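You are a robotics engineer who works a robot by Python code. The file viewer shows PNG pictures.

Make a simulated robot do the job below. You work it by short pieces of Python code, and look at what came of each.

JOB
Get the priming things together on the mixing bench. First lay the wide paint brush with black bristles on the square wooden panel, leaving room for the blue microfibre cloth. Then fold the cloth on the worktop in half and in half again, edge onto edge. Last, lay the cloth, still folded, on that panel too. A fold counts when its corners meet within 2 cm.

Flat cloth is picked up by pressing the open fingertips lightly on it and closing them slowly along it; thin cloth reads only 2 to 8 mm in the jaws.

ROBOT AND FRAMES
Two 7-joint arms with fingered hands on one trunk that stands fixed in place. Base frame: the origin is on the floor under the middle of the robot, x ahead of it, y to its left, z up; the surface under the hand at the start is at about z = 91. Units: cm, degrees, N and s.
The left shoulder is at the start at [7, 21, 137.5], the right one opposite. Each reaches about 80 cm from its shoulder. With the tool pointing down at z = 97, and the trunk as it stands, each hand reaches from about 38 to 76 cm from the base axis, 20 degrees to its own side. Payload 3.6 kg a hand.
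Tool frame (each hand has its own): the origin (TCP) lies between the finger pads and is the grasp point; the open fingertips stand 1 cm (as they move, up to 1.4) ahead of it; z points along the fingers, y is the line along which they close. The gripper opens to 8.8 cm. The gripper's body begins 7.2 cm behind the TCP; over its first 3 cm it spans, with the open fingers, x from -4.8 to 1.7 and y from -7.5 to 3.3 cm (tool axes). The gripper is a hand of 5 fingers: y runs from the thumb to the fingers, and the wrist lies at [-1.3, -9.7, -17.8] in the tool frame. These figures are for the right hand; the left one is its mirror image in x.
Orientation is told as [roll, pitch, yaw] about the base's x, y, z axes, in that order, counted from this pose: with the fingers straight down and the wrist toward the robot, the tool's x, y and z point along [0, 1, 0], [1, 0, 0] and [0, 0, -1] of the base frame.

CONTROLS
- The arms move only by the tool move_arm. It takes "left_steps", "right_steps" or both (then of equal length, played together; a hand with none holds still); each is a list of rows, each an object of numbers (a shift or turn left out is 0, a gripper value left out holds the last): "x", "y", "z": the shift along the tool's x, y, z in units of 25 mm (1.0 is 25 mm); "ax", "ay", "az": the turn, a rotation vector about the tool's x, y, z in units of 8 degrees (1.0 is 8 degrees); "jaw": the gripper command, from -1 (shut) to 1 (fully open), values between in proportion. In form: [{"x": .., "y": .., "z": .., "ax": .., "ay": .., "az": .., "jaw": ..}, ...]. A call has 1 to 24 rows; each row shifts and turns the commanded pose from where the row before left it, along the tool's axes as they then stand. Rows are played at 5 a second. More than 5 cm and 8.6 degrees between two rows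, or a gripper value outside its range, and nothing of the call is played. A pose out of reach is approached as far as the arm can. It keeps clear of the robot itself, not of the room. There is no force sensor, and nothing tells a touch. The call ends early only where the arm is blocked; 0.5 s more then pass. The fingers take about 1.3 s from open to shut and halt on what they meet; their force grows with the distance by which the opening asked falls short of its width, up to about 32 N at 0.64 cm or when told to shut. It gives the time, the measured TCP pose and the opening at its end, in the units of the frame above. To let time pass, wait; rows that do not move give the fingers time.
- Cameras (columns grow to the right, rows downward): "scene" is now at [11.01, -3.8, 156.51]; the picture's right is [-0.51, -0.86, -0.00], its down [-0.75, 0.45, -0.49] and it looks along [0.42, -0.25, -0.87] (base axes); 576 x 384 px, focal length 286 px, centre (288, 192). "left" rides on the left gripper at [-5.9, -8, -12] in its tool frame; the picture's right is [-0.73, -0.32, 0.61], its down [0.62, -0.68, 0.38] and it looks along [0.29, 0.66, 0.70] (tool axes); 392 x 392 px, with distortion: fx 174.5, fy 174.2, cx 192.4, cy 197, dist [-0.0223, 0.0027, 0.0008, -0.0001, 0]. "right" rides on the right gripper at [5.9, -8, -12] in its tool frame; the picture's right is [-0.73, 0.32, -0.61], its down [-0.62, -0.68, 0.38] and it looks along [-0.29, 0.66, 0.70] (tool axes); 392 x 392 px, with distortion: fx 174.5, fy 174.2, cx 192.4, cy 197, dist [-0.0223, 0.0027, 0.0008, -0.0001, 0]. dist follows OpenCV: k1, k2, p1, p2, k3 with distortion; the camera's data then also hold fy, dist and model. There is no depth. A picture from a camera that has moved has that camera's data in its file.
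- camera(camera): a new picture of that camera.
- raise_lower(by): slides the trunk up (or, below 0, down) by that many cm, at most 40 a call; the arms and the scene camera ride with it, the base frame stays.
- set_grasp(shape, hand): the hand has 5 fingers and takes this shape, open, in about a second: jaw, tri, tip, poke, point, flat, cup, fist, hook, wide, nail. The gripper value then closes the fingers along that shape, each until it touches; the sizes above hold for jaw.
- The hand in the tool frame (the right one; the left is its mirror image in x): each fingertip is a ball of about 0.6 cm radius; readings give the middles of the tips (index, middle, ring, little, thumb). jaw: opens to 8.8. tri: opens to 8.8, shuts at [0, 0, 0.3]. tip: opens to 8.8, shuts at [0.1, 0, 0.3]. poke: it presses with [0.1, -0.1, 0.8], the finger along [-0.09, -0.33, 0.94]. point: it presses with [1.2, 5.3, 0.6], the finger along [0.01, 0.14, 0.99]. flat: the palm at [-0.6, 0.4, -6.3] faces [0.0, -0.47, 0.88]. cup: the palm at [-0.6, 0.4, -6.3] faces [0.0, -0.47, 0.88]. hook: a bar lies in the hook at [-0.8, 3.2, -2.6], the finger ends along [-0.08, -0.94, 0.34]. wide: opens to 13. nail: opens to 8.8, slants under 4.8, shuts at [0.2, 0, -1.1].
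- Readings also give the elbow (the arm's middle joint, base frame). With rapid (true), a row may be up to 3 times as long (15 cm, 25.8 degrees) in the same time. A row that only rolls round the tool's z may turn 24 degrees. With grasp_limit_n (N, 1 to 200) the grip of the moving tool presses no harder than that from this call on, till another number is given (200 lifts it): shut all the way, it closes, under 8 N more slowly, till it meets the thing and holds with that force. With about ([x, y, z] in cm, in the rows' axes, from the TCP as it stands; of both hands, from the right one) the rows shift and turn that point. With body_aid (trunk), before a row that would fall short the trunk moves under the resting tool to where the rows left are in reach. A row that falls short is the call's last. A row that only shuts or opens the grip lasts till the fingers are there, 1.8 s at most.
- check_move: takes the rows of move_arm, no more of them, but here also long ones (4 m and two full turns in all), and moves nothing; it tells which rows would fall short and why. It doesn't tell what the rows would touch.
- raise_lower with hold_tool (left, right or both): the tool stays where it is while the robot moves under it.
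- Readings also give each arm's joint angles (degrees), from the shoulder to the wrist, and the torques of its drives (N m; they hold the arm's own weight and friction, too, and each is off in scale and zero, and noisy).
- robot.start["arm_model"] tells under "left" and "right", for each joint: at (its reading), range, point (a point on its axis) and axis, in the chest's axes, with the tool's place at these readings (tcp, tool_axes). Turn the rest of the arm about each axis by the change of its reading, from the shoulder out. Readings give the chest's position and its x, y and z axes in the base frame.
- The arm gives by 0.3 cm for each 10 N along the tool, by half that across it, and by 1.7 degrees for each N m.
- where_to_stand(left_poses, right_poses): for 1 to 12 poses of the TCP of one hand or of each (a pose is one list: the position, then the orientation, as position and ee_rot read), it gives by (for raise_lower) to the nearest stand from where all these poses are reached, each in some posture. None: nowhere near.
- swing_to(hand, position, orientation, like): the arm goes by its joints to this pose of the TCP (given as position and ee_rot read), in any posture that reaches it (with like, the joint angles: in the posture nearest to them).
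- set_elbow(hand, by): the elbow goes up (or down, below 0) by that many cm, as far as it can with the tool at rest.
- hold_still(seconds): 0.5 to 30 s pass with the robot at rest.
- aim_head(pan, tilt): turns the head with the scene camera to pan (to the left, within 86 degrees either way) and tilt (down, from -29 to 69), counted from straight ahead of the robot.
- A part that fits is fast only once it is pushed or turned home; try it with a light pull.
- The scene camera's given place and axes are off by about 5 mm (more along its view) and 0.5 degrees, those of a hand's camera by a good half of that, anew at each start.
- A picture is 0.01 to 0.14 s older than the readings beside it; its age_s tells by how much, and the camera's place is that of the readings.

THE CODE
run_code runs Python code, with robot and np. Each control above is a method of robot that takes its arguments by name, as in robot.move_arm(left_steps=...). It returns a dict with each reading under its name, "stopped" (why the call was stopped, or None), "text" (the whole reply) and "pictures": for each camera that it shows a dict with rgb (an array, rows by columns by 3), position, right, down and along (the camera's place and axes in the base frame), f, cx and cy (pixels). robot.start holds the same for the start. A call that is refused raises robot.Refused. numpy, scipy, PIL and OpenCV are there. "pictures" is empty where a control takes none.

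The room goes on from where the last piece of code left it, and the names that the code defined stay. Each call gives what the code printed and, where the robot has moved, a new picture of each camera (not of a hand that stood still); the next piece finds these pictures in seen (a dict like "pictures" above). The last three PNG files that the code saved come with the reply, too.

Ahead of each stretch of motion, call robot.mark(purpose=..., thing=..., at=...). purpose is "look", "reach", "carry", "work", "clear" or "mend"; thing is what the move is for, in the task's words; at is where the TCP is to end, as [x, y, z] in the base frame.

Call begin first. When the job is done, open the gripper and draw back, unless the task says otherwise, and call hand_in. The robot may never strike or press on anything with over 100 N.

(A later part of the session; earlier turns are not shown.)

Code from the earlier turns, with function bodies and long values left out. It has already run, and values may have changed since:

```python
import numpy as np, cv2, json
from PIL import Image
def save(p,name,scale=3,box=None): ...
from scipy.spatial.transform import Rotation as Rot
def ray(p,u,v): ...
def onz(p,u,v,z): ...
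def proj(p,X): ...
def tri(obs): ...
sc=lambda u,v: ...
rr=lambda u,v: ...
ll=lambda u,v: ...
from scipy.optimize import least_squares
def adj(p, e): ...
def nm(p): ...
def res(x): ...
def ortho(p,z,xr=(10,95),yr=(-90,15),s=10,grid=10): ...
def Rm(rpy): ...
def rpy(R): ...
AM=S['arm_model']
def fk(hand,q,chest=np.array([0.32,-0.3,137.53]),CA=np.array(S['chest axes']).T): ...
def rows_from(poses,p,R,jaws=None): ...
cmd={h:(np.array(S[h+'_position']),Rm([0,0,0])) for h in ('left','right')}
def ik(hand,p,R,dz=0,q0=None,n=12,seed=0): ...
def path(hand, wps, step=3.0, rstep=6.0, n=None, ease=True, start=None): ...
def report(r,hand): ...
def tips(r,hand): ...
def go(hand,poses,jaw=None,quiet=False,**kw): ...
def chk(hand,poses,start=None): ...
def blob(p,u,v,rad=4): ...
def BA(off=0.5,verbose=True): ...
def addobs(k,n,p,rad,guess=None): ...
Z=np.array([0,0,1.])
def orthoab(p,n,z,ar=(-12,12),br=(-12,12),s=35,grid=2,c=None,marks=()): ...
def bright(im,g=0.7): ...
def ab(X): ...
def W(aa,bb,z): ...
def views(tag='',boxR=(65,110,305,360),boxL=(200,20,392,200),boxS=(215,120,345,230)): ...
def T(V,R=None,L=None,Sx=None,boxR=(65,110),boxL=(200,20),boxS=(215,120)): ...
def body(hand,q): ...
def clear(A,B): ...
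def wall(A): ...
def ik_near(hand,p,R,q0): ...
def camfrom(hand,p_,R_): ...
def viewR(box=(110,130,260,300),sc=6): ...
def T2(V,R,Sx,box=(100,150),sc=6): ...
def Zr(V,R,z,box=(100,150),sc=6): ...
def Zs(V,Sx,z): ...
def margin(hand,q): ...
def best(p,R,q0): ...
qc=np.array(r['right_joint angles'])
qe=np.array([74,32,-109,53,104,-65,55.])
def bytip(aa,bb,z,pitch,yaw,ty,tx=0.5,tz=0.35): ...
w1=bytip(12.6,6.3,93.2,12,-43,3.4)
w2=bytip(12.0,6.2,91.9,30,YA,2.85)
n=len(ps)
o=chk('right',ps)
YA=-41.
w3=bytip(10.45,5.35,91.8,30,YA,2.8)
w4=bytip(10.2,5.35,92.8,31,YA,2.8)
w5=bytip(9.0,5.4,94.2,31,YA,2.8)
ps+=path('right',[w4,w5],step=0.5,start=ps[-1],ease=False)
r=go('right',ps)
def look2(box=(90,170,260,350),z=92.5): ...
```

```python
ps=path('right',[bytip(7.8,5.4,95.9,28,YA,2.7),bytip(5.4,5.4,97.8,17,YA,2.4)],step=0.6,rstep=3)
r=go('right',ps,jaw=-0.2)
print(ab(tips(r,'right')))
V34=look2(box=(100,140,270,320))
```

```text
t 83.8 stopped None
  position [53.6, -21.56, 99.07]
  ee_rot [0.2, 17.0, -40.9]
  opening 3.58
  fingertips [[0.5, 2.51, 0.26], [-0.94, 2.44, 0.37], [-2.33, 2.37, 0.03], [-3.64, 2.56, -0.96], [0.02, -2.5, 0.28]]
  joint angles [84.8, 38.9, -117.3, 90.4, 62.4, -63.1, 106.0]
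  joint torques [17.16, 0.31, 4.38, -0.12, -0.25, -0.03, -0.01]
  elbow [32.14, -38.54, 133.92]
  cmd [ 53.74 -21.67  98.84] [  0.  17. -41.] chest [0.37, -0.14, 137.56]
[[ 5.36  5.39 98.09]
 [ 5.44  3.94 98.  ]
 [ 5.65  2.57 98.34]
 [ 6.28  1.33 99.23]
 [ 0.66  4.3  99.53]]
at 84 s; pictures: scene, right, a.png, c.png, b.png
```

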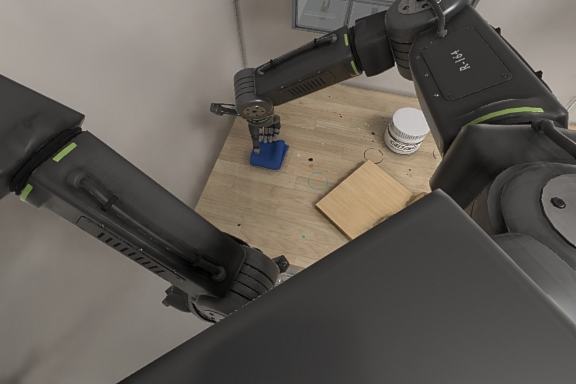

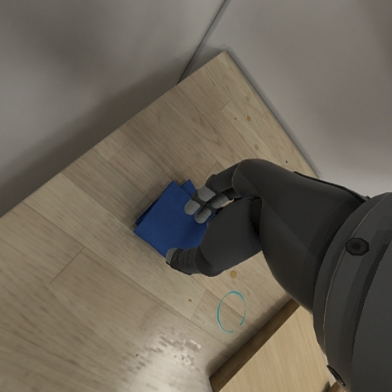

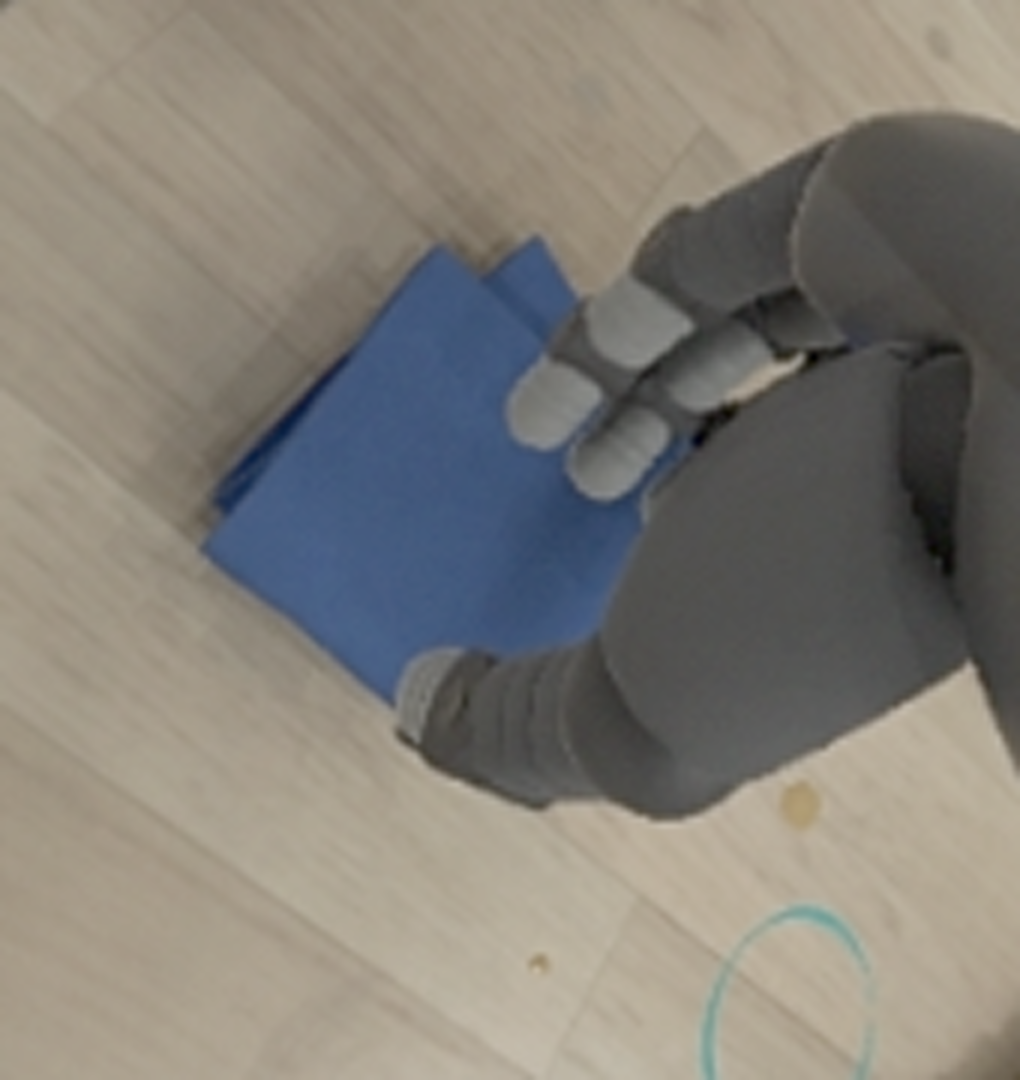

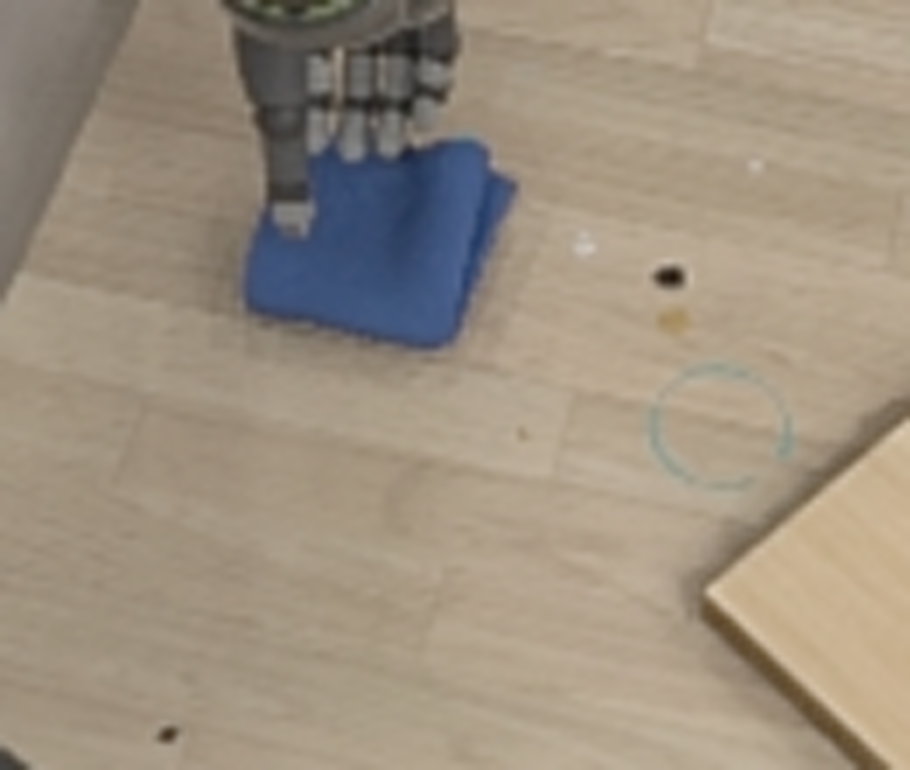

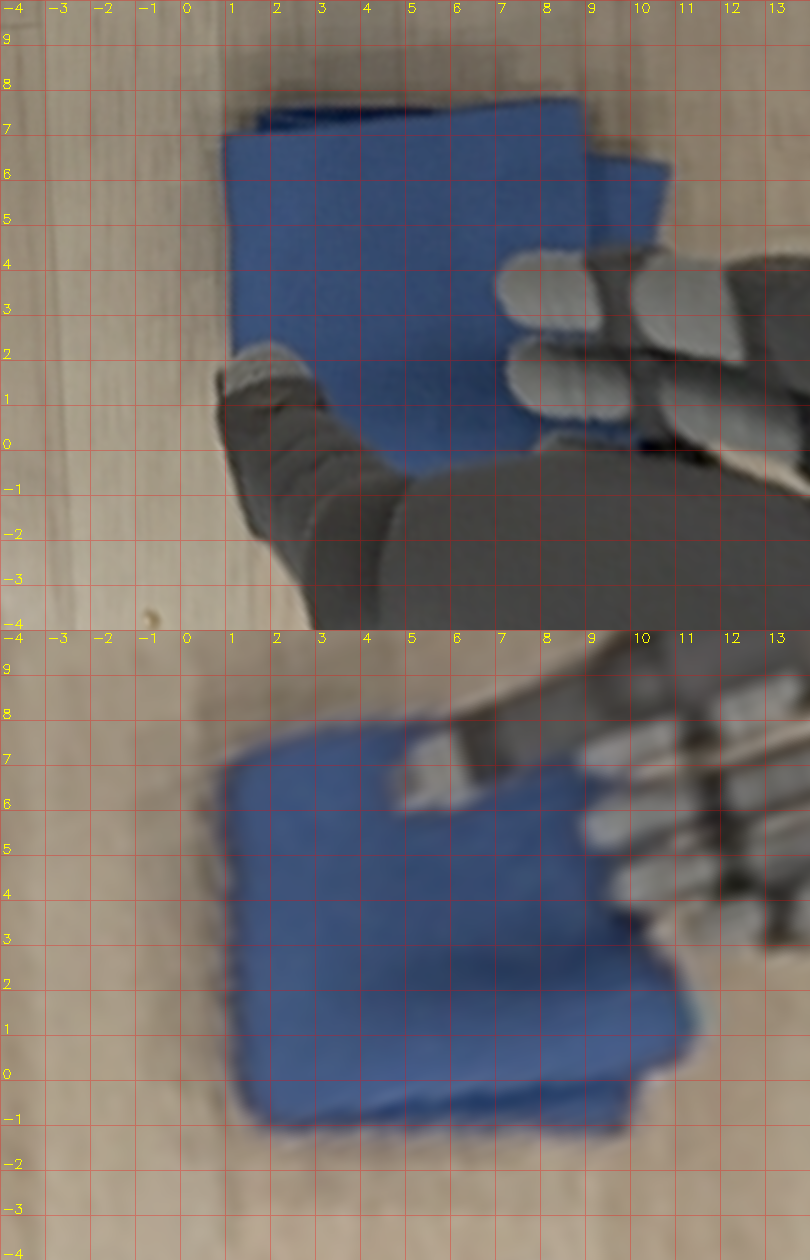

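```python
def bythumb(aa,bb,z,pitch,h,yaw=None):
    R=Rm([0,pitch,YA if yaw is None else yaw]);return (W(aa,bb,z)-R@np.array([0,-h,0.27]),R)
J=lambda h:(h-2.85)/2.2
ps=path('right',[bythumb(5.3,4.55,95.5,10,3.15),bythumb(5.8,4.55,92.9,9,3.15)],step=1.0,rstep=4)
seq=[(10.5,2.8),(12,2.4),(8,2.4),(2,2.4),(-4,2.2),(-10,2.2),(-15,2.0),(-19,1.75)]
ps2=[bythumb(5.8,4.55,92.9,pt,h) for pt,h in seq]
o=chk('right',ps+ps2);print(len(ps))
robot.mark(purpose='mend',thing='blue microfibre cloth',at=[float(v) for v in ps2[-1][0]])
if o['text'].startswith('every row'):
    n=len(ps)
    r=go('right',ps,jaw=[-0.09,0.02,J(3.15)]+[None]*(n-3))
    print(ab(tips(r,'right')))
    r=go('right',ps2[:2]+ps2[1:],jaw=[J(2.8),J(2.4),None,None,None,J(2.2),None,J(2.0),J(1.75)])
    print(ab(tips(r,'right')))
    V35=look2(box=(100,160,270,340))
```

```text
every row is in reach
right fingertips at the last pose, as now bent (base frame): [[58.6, -25.7, 94.3], [57.7, -26.8, 94.3], [56.7, -27.8, 94.6], [55.6, -28.6, 95.6], [54.8, -23.1, 92.7]]
12
t 86.6 stopped None
  position [57.7, -25.6, 92.63]
  ee_rot [-0.1, 9.4, -40.9]
  opening 5.02
  fingertips [[0.46, 3.07, 0.46], [-0.96, 3.18, 0.3], [-2.29, 3.24, 0.03], [-3.61, 3.26, -1.03], [-0.02, -3.23, 0.28]]
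  joint angles [77.1, 33.4, -119.7, 73.9, 54.1, -54.5, 106.0]
  joint torques [16.75, 0.17, 3.71, -1.17, -0.49, -0.04, 0.03]
  elbow [32.94, -35.58, 130.14]
  cmd [ 57.74 -25.66  92.67] [  0.   9. -41.] chest [0.37, -0.14, 137.52]
[[11.73  5.79 91.67]
 [12.04  4.4  91.82]
 [12.32  3.09 92.08]
 [12.68  1.81 93.12]
 [ 5.66  4.53 92.88]]
t 88.9 stopped None
  position [56.41, -24.44, 93.79]
  ee_rot [0.0, -18.9, -41.0]
  opening 1.98
  fingertips [[0.45, 1.71, 0.34], [-0.8, 1.68, 0.36], [-2.27, 1.69, -0.03], [-3.58, 1.88, -0.97], [0.05, -1.62, 0.3]]
  joint angles [75.2, 27.9, -127.5, 85.4, 22.9, -78.5, 136.3]
  joint torques [16.19, 0.12, 3.33, -0.15, -0.25, -0.3, -0.1]
  elbow [33.68, -33.24, 128.52]
  cmd [ 56.54 -24.62  93.73] [  0. -19. -41.] chest [0.34, -0.13, 137.55]
[[ 8.79  5.43 94.02]
 [ 8.93  4.19 93.99]
 [ 9.    2.72 94.37]
 [ 9.04  1.4  95.32]
 [ 5.7   4.64 92.98]]
at 89 s; pictures: scene, right, a.png, c.png, b.png
```

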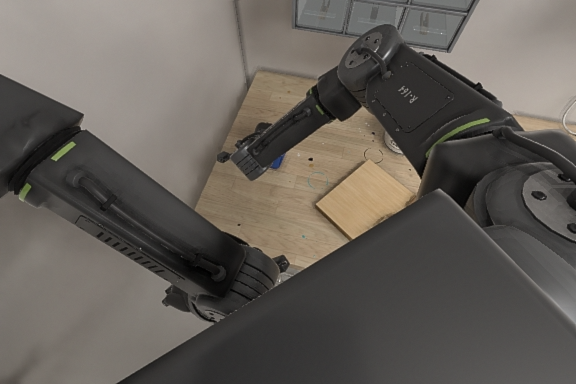

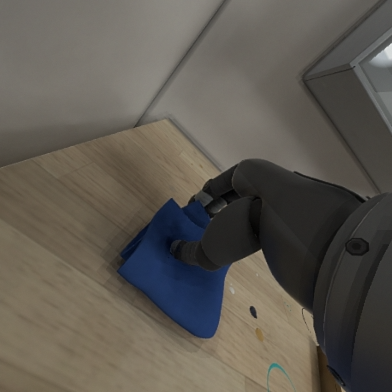

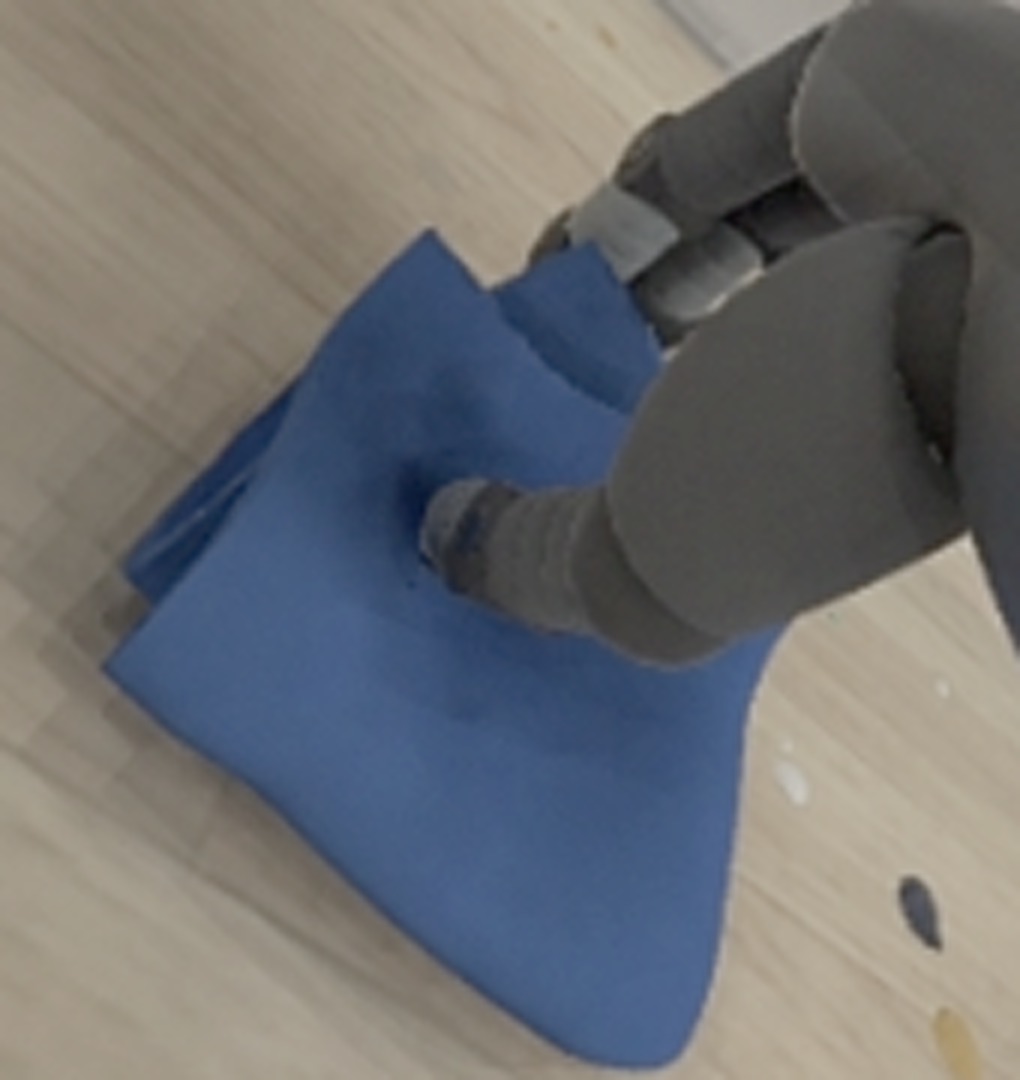

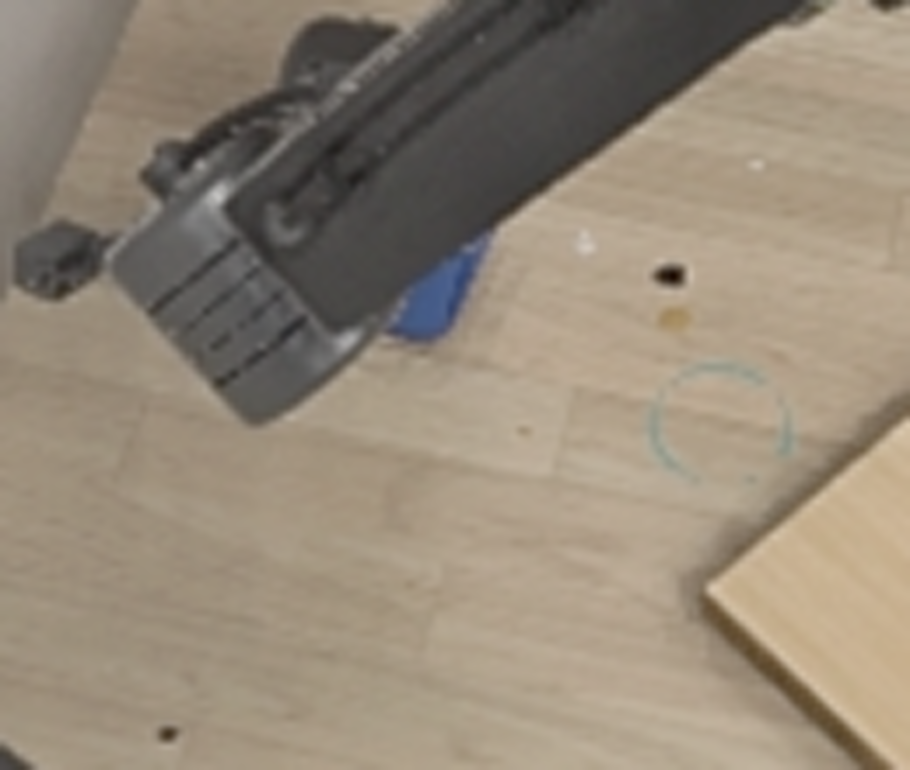

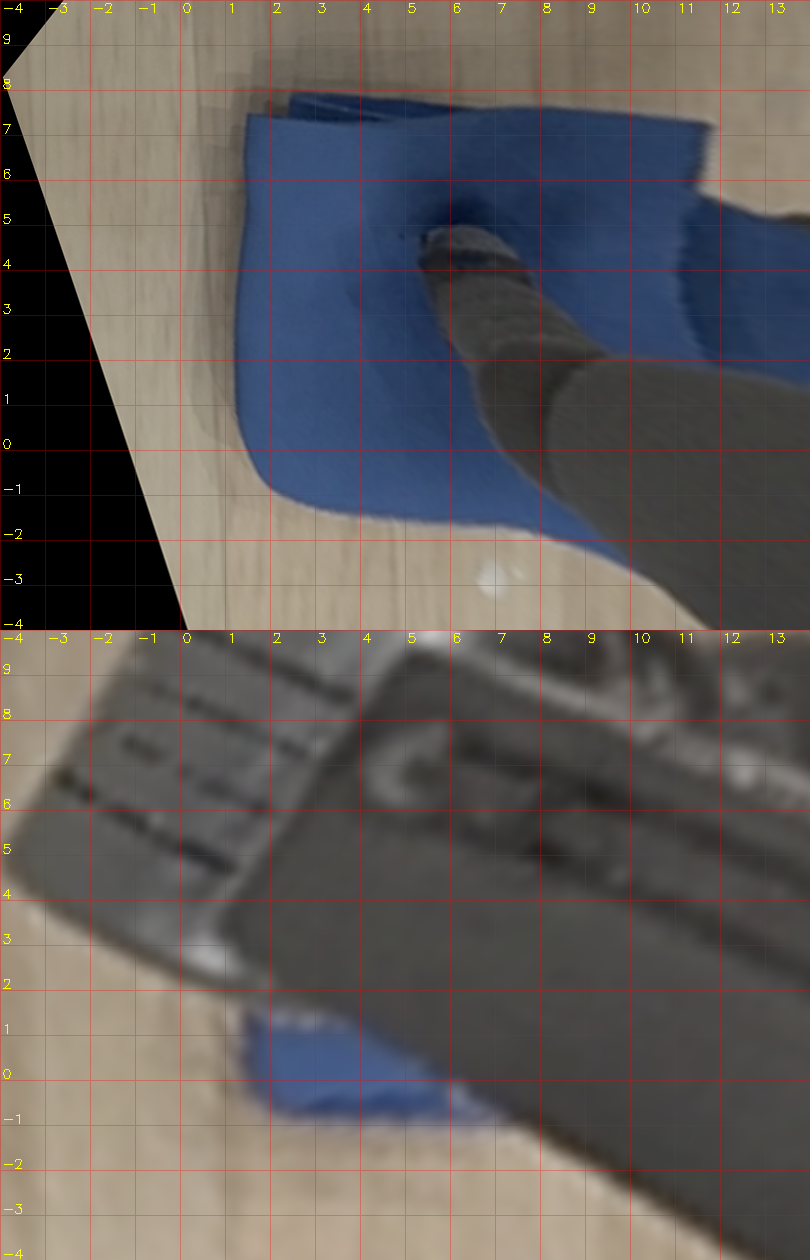

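```python
ps=[bythumb(5.8,4.55,92.9+0.04*i,-18,h) for i,h in enumerate((1.5,1.25,1.0,0.85,0.8))]
r=go('right',ps,jaw=[J(1.5),J(1.25),J(1.0),-0.92,-1.])
print(ab(tips(r,'right')))
V36=viewR(box=(110,160,260,320));save(bright(V36['right']['rgb'],.6),'b.png',6,(110,160,260,320))
ps=path('right',[(W(6.2,4.6,95.3),[0,-14,YA]),(W(4.2,4.5,98.2),[0,-5,YA])],step=0.8,rstep=4)
r=go('right',ps)
print(ab(tips(r,'right')))
V37=viewR(box=(100,160,270,340))
```

```text
t 90.7 stopped None
  position [55.81, -23.99, 93.75]
  ee_rot [-0.2, -18.2, -40.9]
  opening 0.86
  fingertips [[0.54, 1.05, 0.27], [-0.87, 1.18, 0.22], [-2.25, 0.61, 0.09], [-3.5, 0.8, -1.02], [0.1, -0.52, 0.04]]
  joint angles [74.8, 27.9, -127.0, 86.6, 23.1, -79.3, 136.4]
  joint torques [16.96, 0.44, 3.02, 0.38, -0.45, -0.26, -0.06]
  elbow [33.51, -33.31, 128.46]
  cmd [ 55.87 -24.04  93.56] [  0. -18. -41.] chest [0.34, -0.13, 137.55]
[[ 7.4   5.29 93.82]
 [ 7.69  3.91 93.91]
 [ 7.28  2.47 93.86]
 [ 7.28  1.21 94.98]
 [ 5.91  4.66 93.55]]
t 93.1 stopped None
  position [54.24, -22.27, 98.33]
  ee_rot [-0.2, -4.8, -41.1]
  opening 0.55
  fingertips [[0.36, 0.89, 0.48], [-0.99, 0.89, 0.29], [-2.24, 0.39, 0.14], [-3.49, 0.64, -0.98], [0.0, -0.53, 0.16]]
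  joint angles [82.6, 34.7, -122.3, 97.1, 36.8, -75.7, 126.9]
  joint torques [17.45, 0.21, 3.8, -0.37, -0.49, -0.23, -0.05]
  elbow [33.03, -36.5, 132.86]
  cmd [ 54.25 -22.43  98.2 ] [  0.  -5. -41.] chest [0.48, -0.15, 137.67]
[[ 4.95  5.07 97.92]
 [ 5.1   3.73 98.12]
 [ 4.74  2.42 98.23]
 [ 5.05  1.21 99.37]
 [ 3.56  4.53 98.13]]
at 93 s; pictures: scene, right, b.png, a.png, c.png
```

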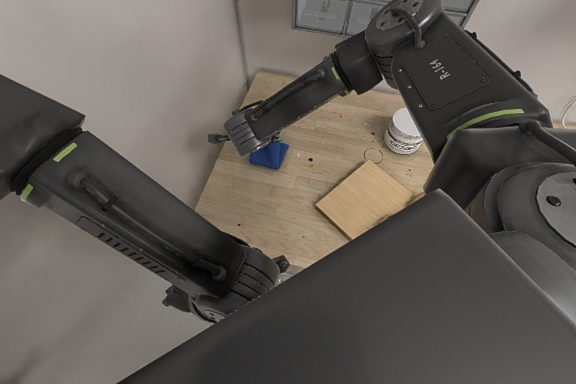

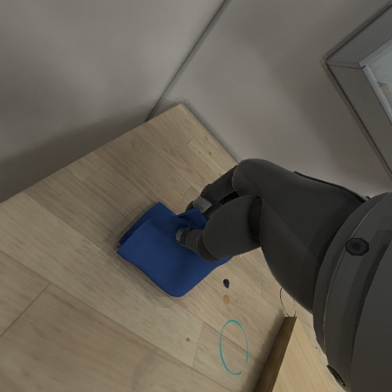

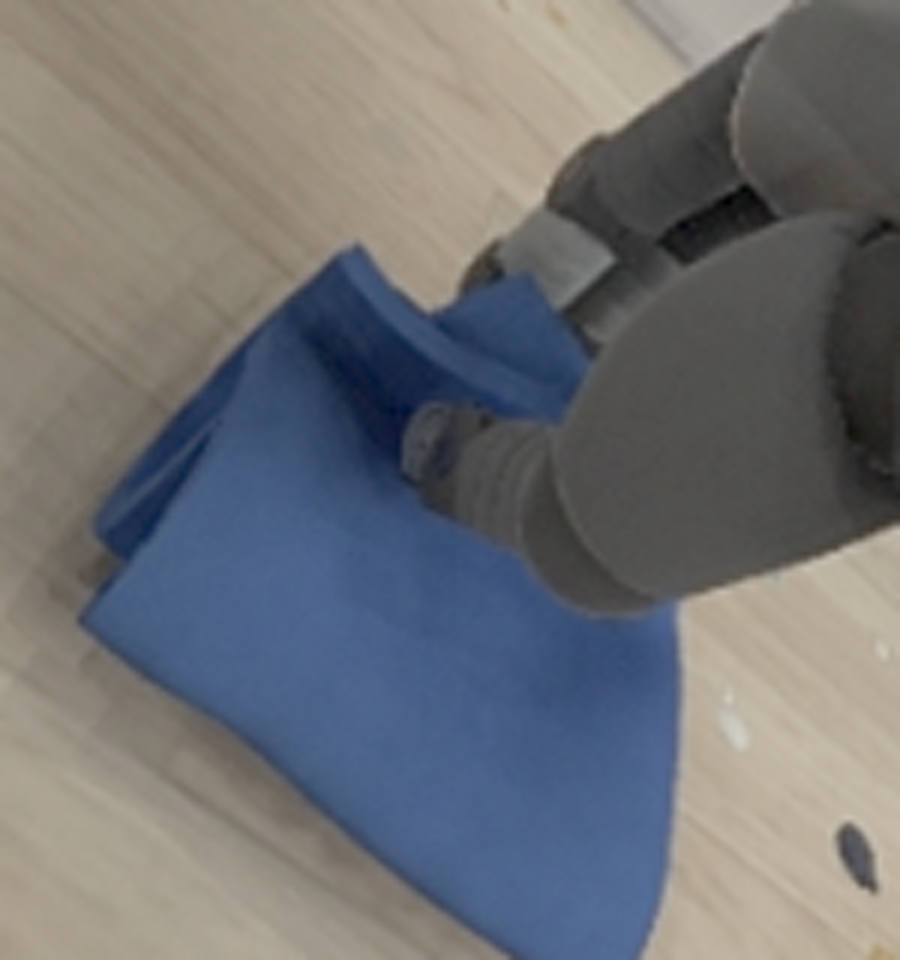

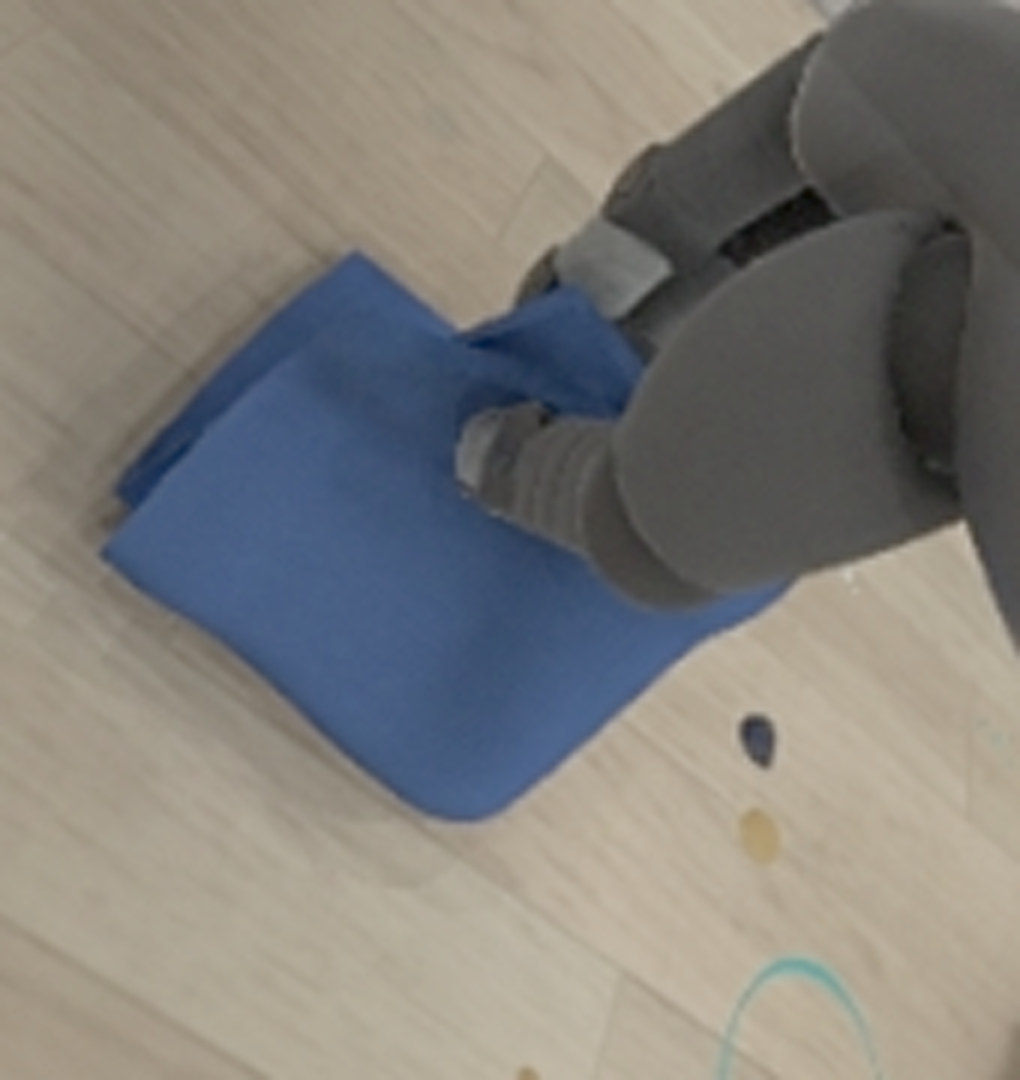

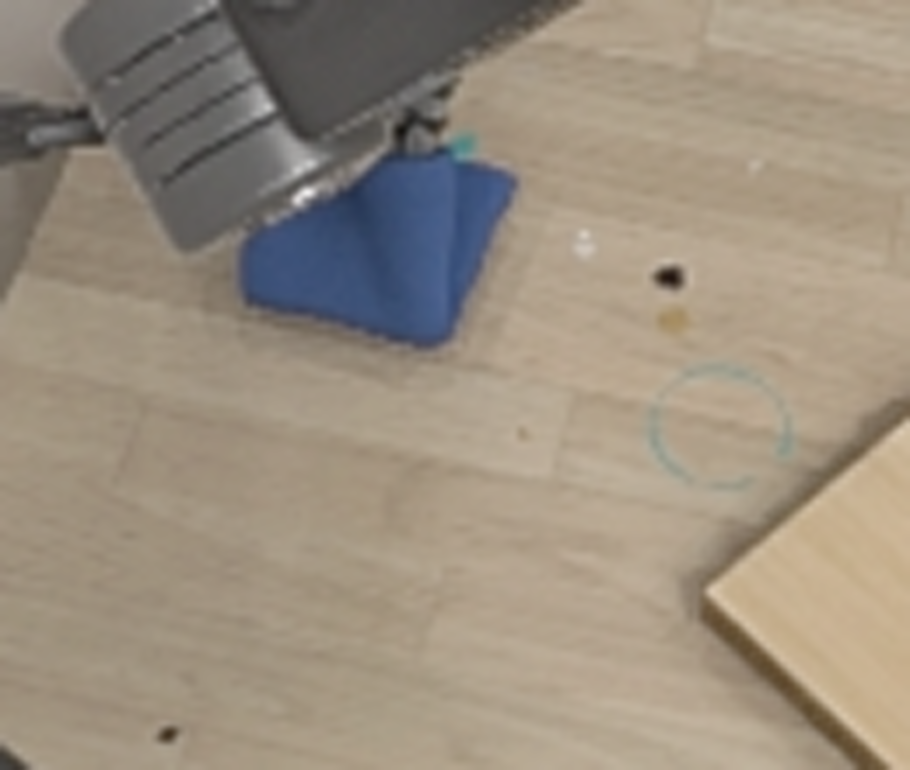

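```python
save(bright(V37['right']['rgb'],.45),'a.png',14,(145,190,220,260))
save(bright(V36['right']['rgb'],.45),'b.png',14,(145,190,220,260))
save(bright(V37['scene']['rgb'],.5),'c.png',14,(235,125,300,180))
```

```text
at 93 s; pictures: a.png, b.png, c.png
```

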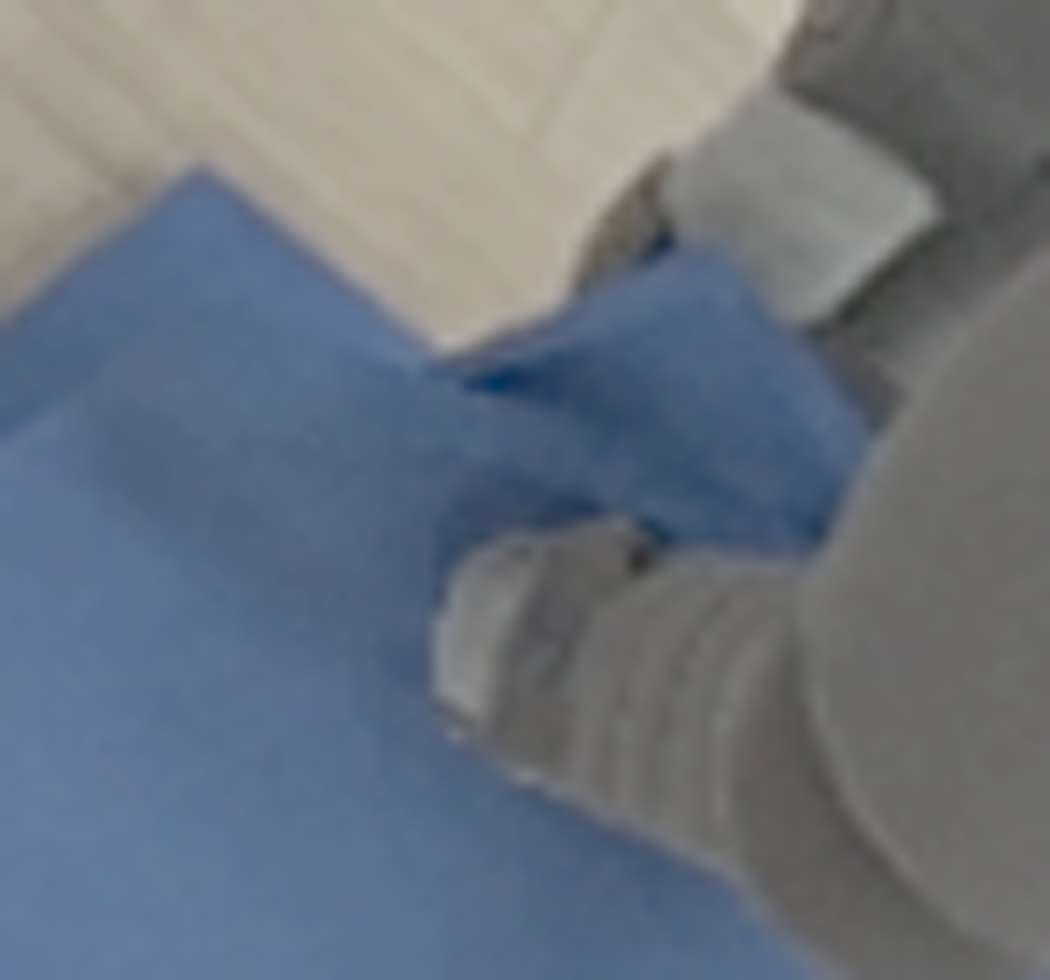

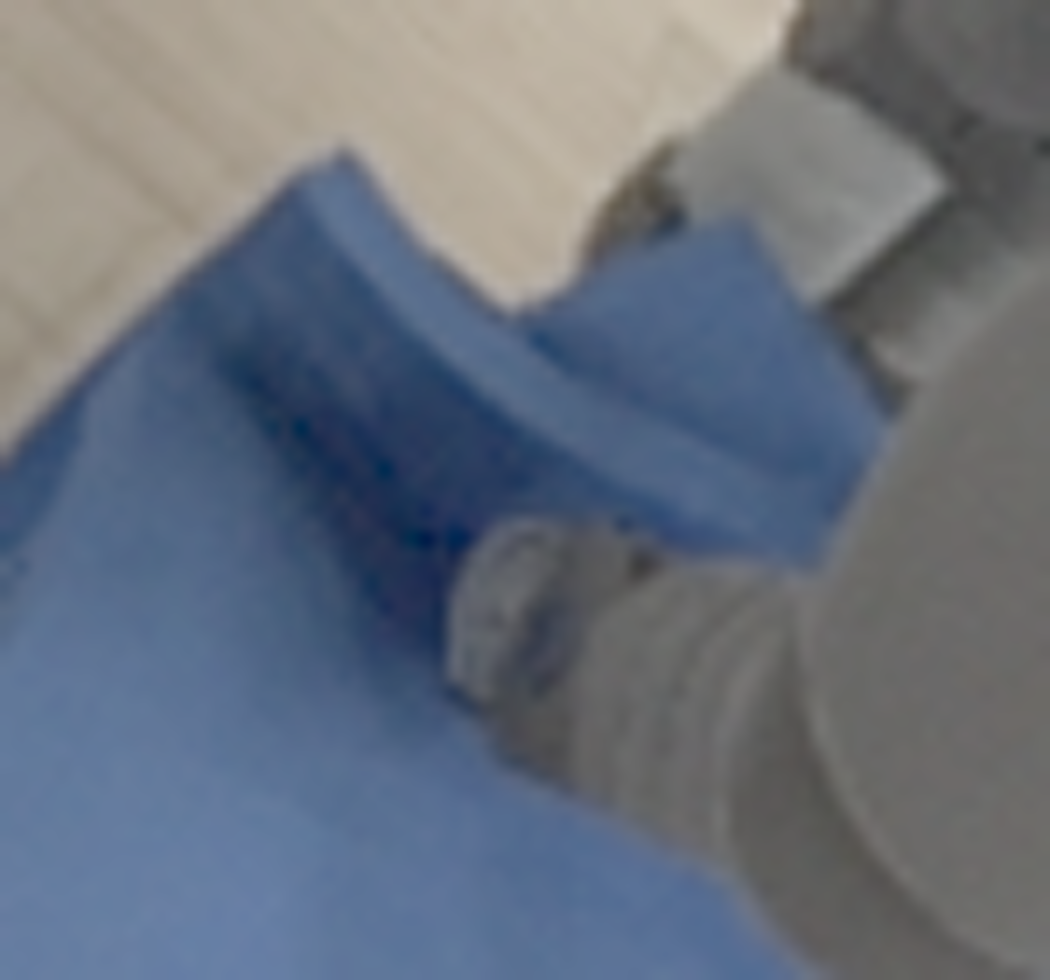

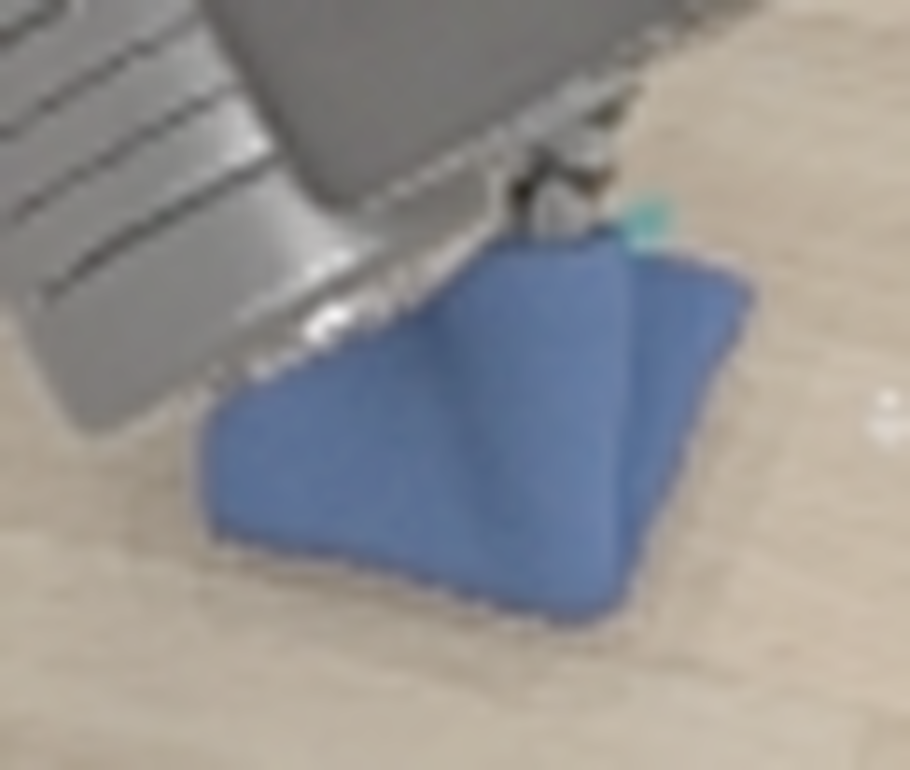

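```python
ps=path('right',[(W(2.3,4.35,98.8),[0,-9,YA]),(W(0.5,4.2,98.7),[0,-14,YA])],step=0.8,rstep=3)
o=chk('right',ps+[(W(0.3,4.2,97.6),Rm([0,-16,YA]))])
r=go('right',ps)
print(ab(tips(r,'right')))
V38=viewR(box=(100,160,270,340));save(bright(V38['right']['rgb'],.5),'b.png',6,(100,160,270,340))
p0,Rr=cmd['right']
r=go('right',[(p0-Z*0.15*i,Rr) for i in range(1,4)],jaw=[-0.85,-0.72,-0.6])
print(ab(tips(r,'right')))
V39=viewR(box=(100,160,270,340))
```

```text
every row is in reach
right fingertips at the last pose, as now bent (base frame): [[52.3, -20.0, 97.5], [51.4, -21.0, 97.6], [50.1, -21.6, 97.7], [49.3, -22.5, 98.8], [51.0, -19.3, 97.4]]
t 94.7 stopped None
  position [51.46, -19.8, 98.84]
  ee_rot [0.2, -14.0, -40.9]
  opening 0.45
  fingertips [[0.5, 0.88, 0.41], [-0.96, 0.98, 0.3], [-2.35, 0.22, 0.04], [-3.48, 0.47, -1.02], [0.13, -0.53, 0.04]]
  joint angles [91.8, 21.2, -140.5, 103.6, 38.6, -81.2, 148.6]
  joint torques [17.21, -0.41, 2.97, -0.77, -0.38, -0.52, 0.03]
  elbow [36.44, -30.34, 136.05]
  cmd [ 51.56 -19.87  98.7 ] [ -0. -14. -41.] chest [0.4, -0.02, 137.47]
[[ 1.26  4.79 98.66]
 [ 1.51  3.35 98.78]
 [ 0.9   1.87 98.85]
 [ 1.03  0.74 99.93]
 [-0.14  4.24 98.67]]
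t 95.8 stopped None
  position [51.53, -19.76, 98.36]
  ee_rot [0.1, -13.9, -40.9]
  opening 1.81
  fingertips [[0.58, 1.55, 0.34], [-0.86, 1.49, 0.35], [-2.32, 1.41, 0.01], [-3.55, 1.56, -1.02], [-0.02, -1.74, 0.3]]
  joint angles [90.9, 20.8, -140.4, 102.7, 38.4, -81.2, 148.7]
  joint torques [16.56, -0.66, 3.18, -0.48, -0.42, -0.48, 0.04]
  elbow [36.14, -29.96, 135.82]
  cmd [ 51.56 -19.87  98.25] [ -0. -14. -41.] chest [0.4, -0.07, 137.47]
[[ 1.89  5.03 98.4 ]
 [ 2.02  3.59 98.38]
 [ 2.05  2.12 98.69]
 [ 2.1   0.89 99.72]
 [-1.21  4.03 97.65]]
at 96 s; pictures: scene, right, b.png, a.png, c.png
```

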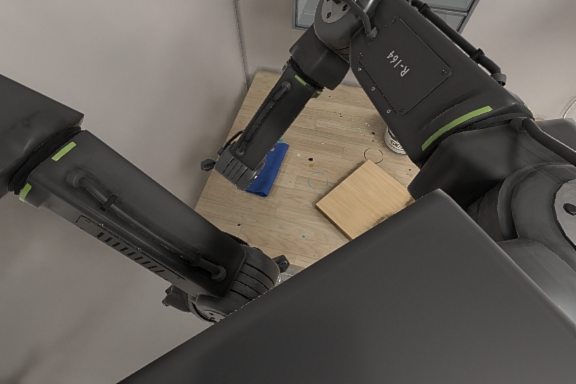

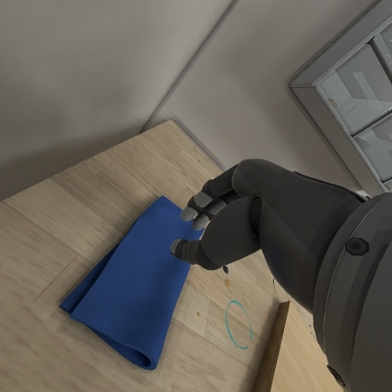

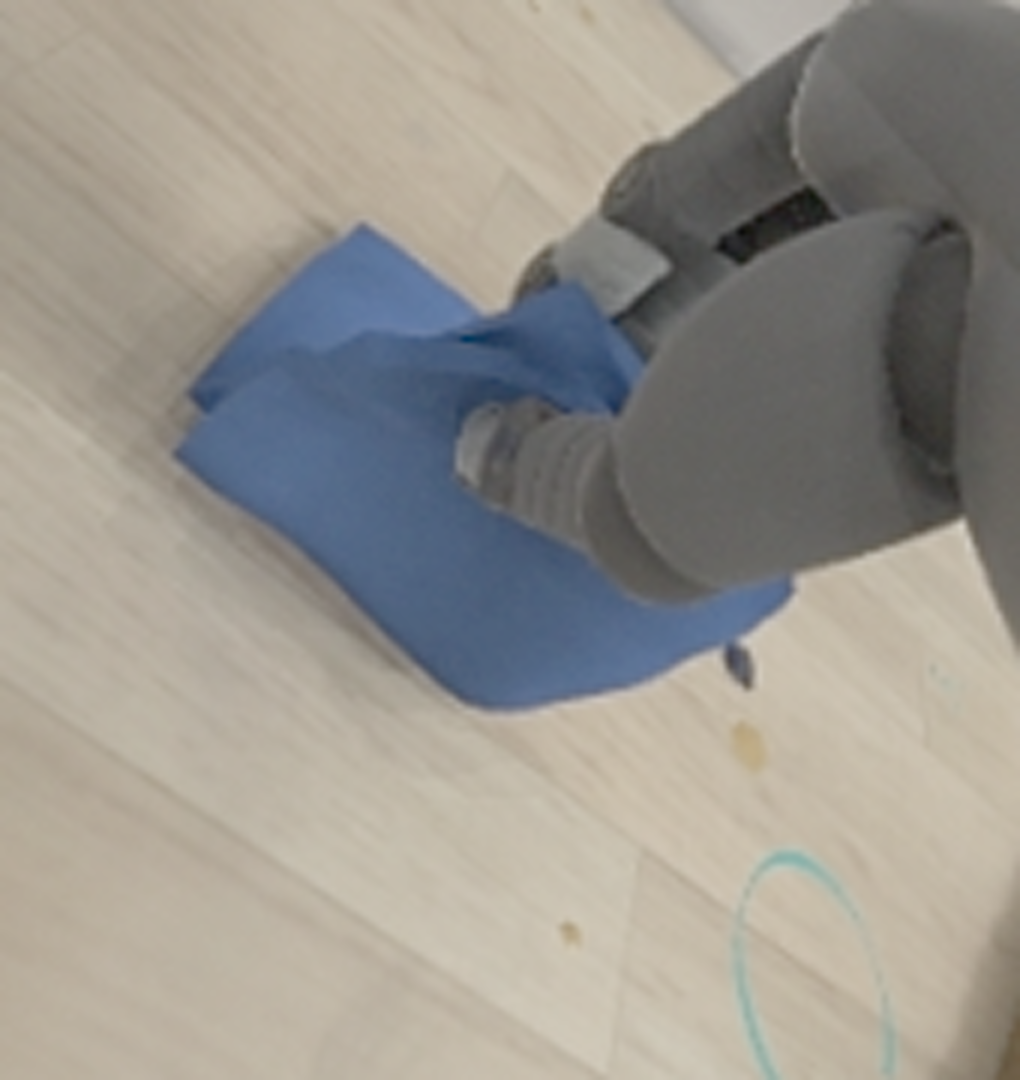

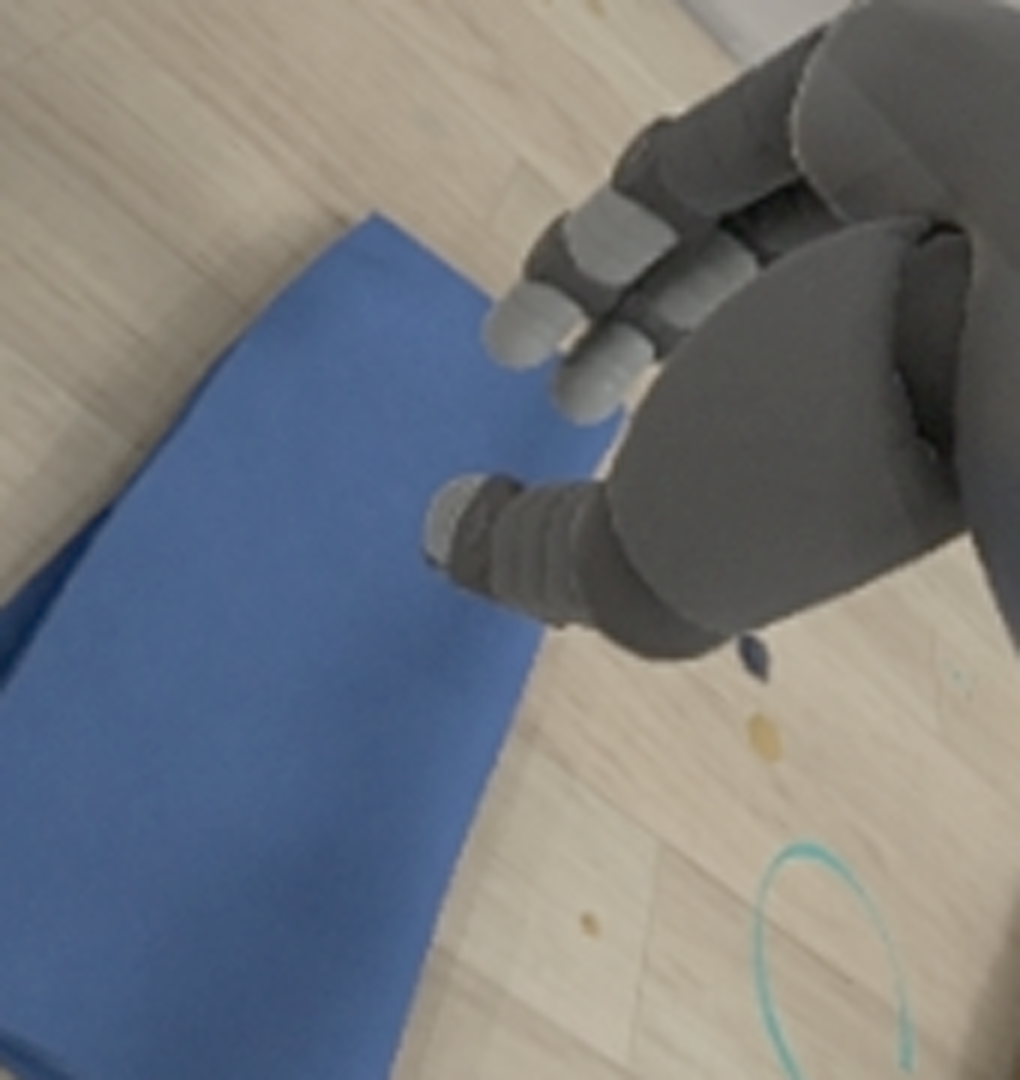

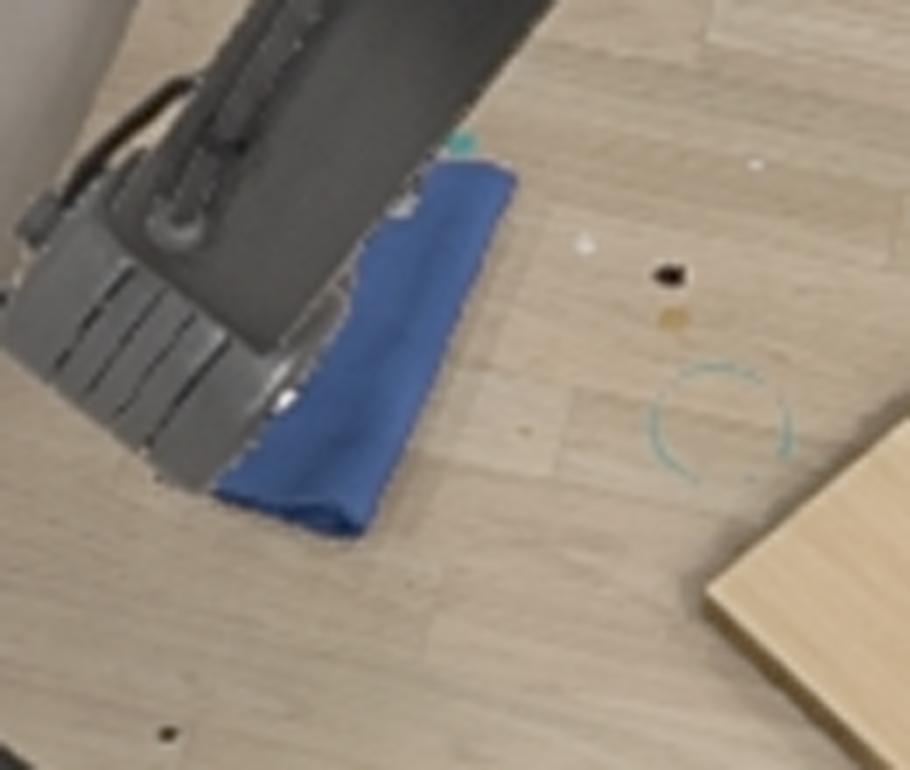

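```python
Image.fromarray(np.vstack([orthoab(V39[k],k,91.8,(-10,14),(-4,11),40,1) for k in ('right','scene')])).save('b.png')
save(bright(V39['right']['rgb'],.55),'a.png',6,(45,185,215,380))
```

```text
at 96 s; pictures: b.png, a.png
```

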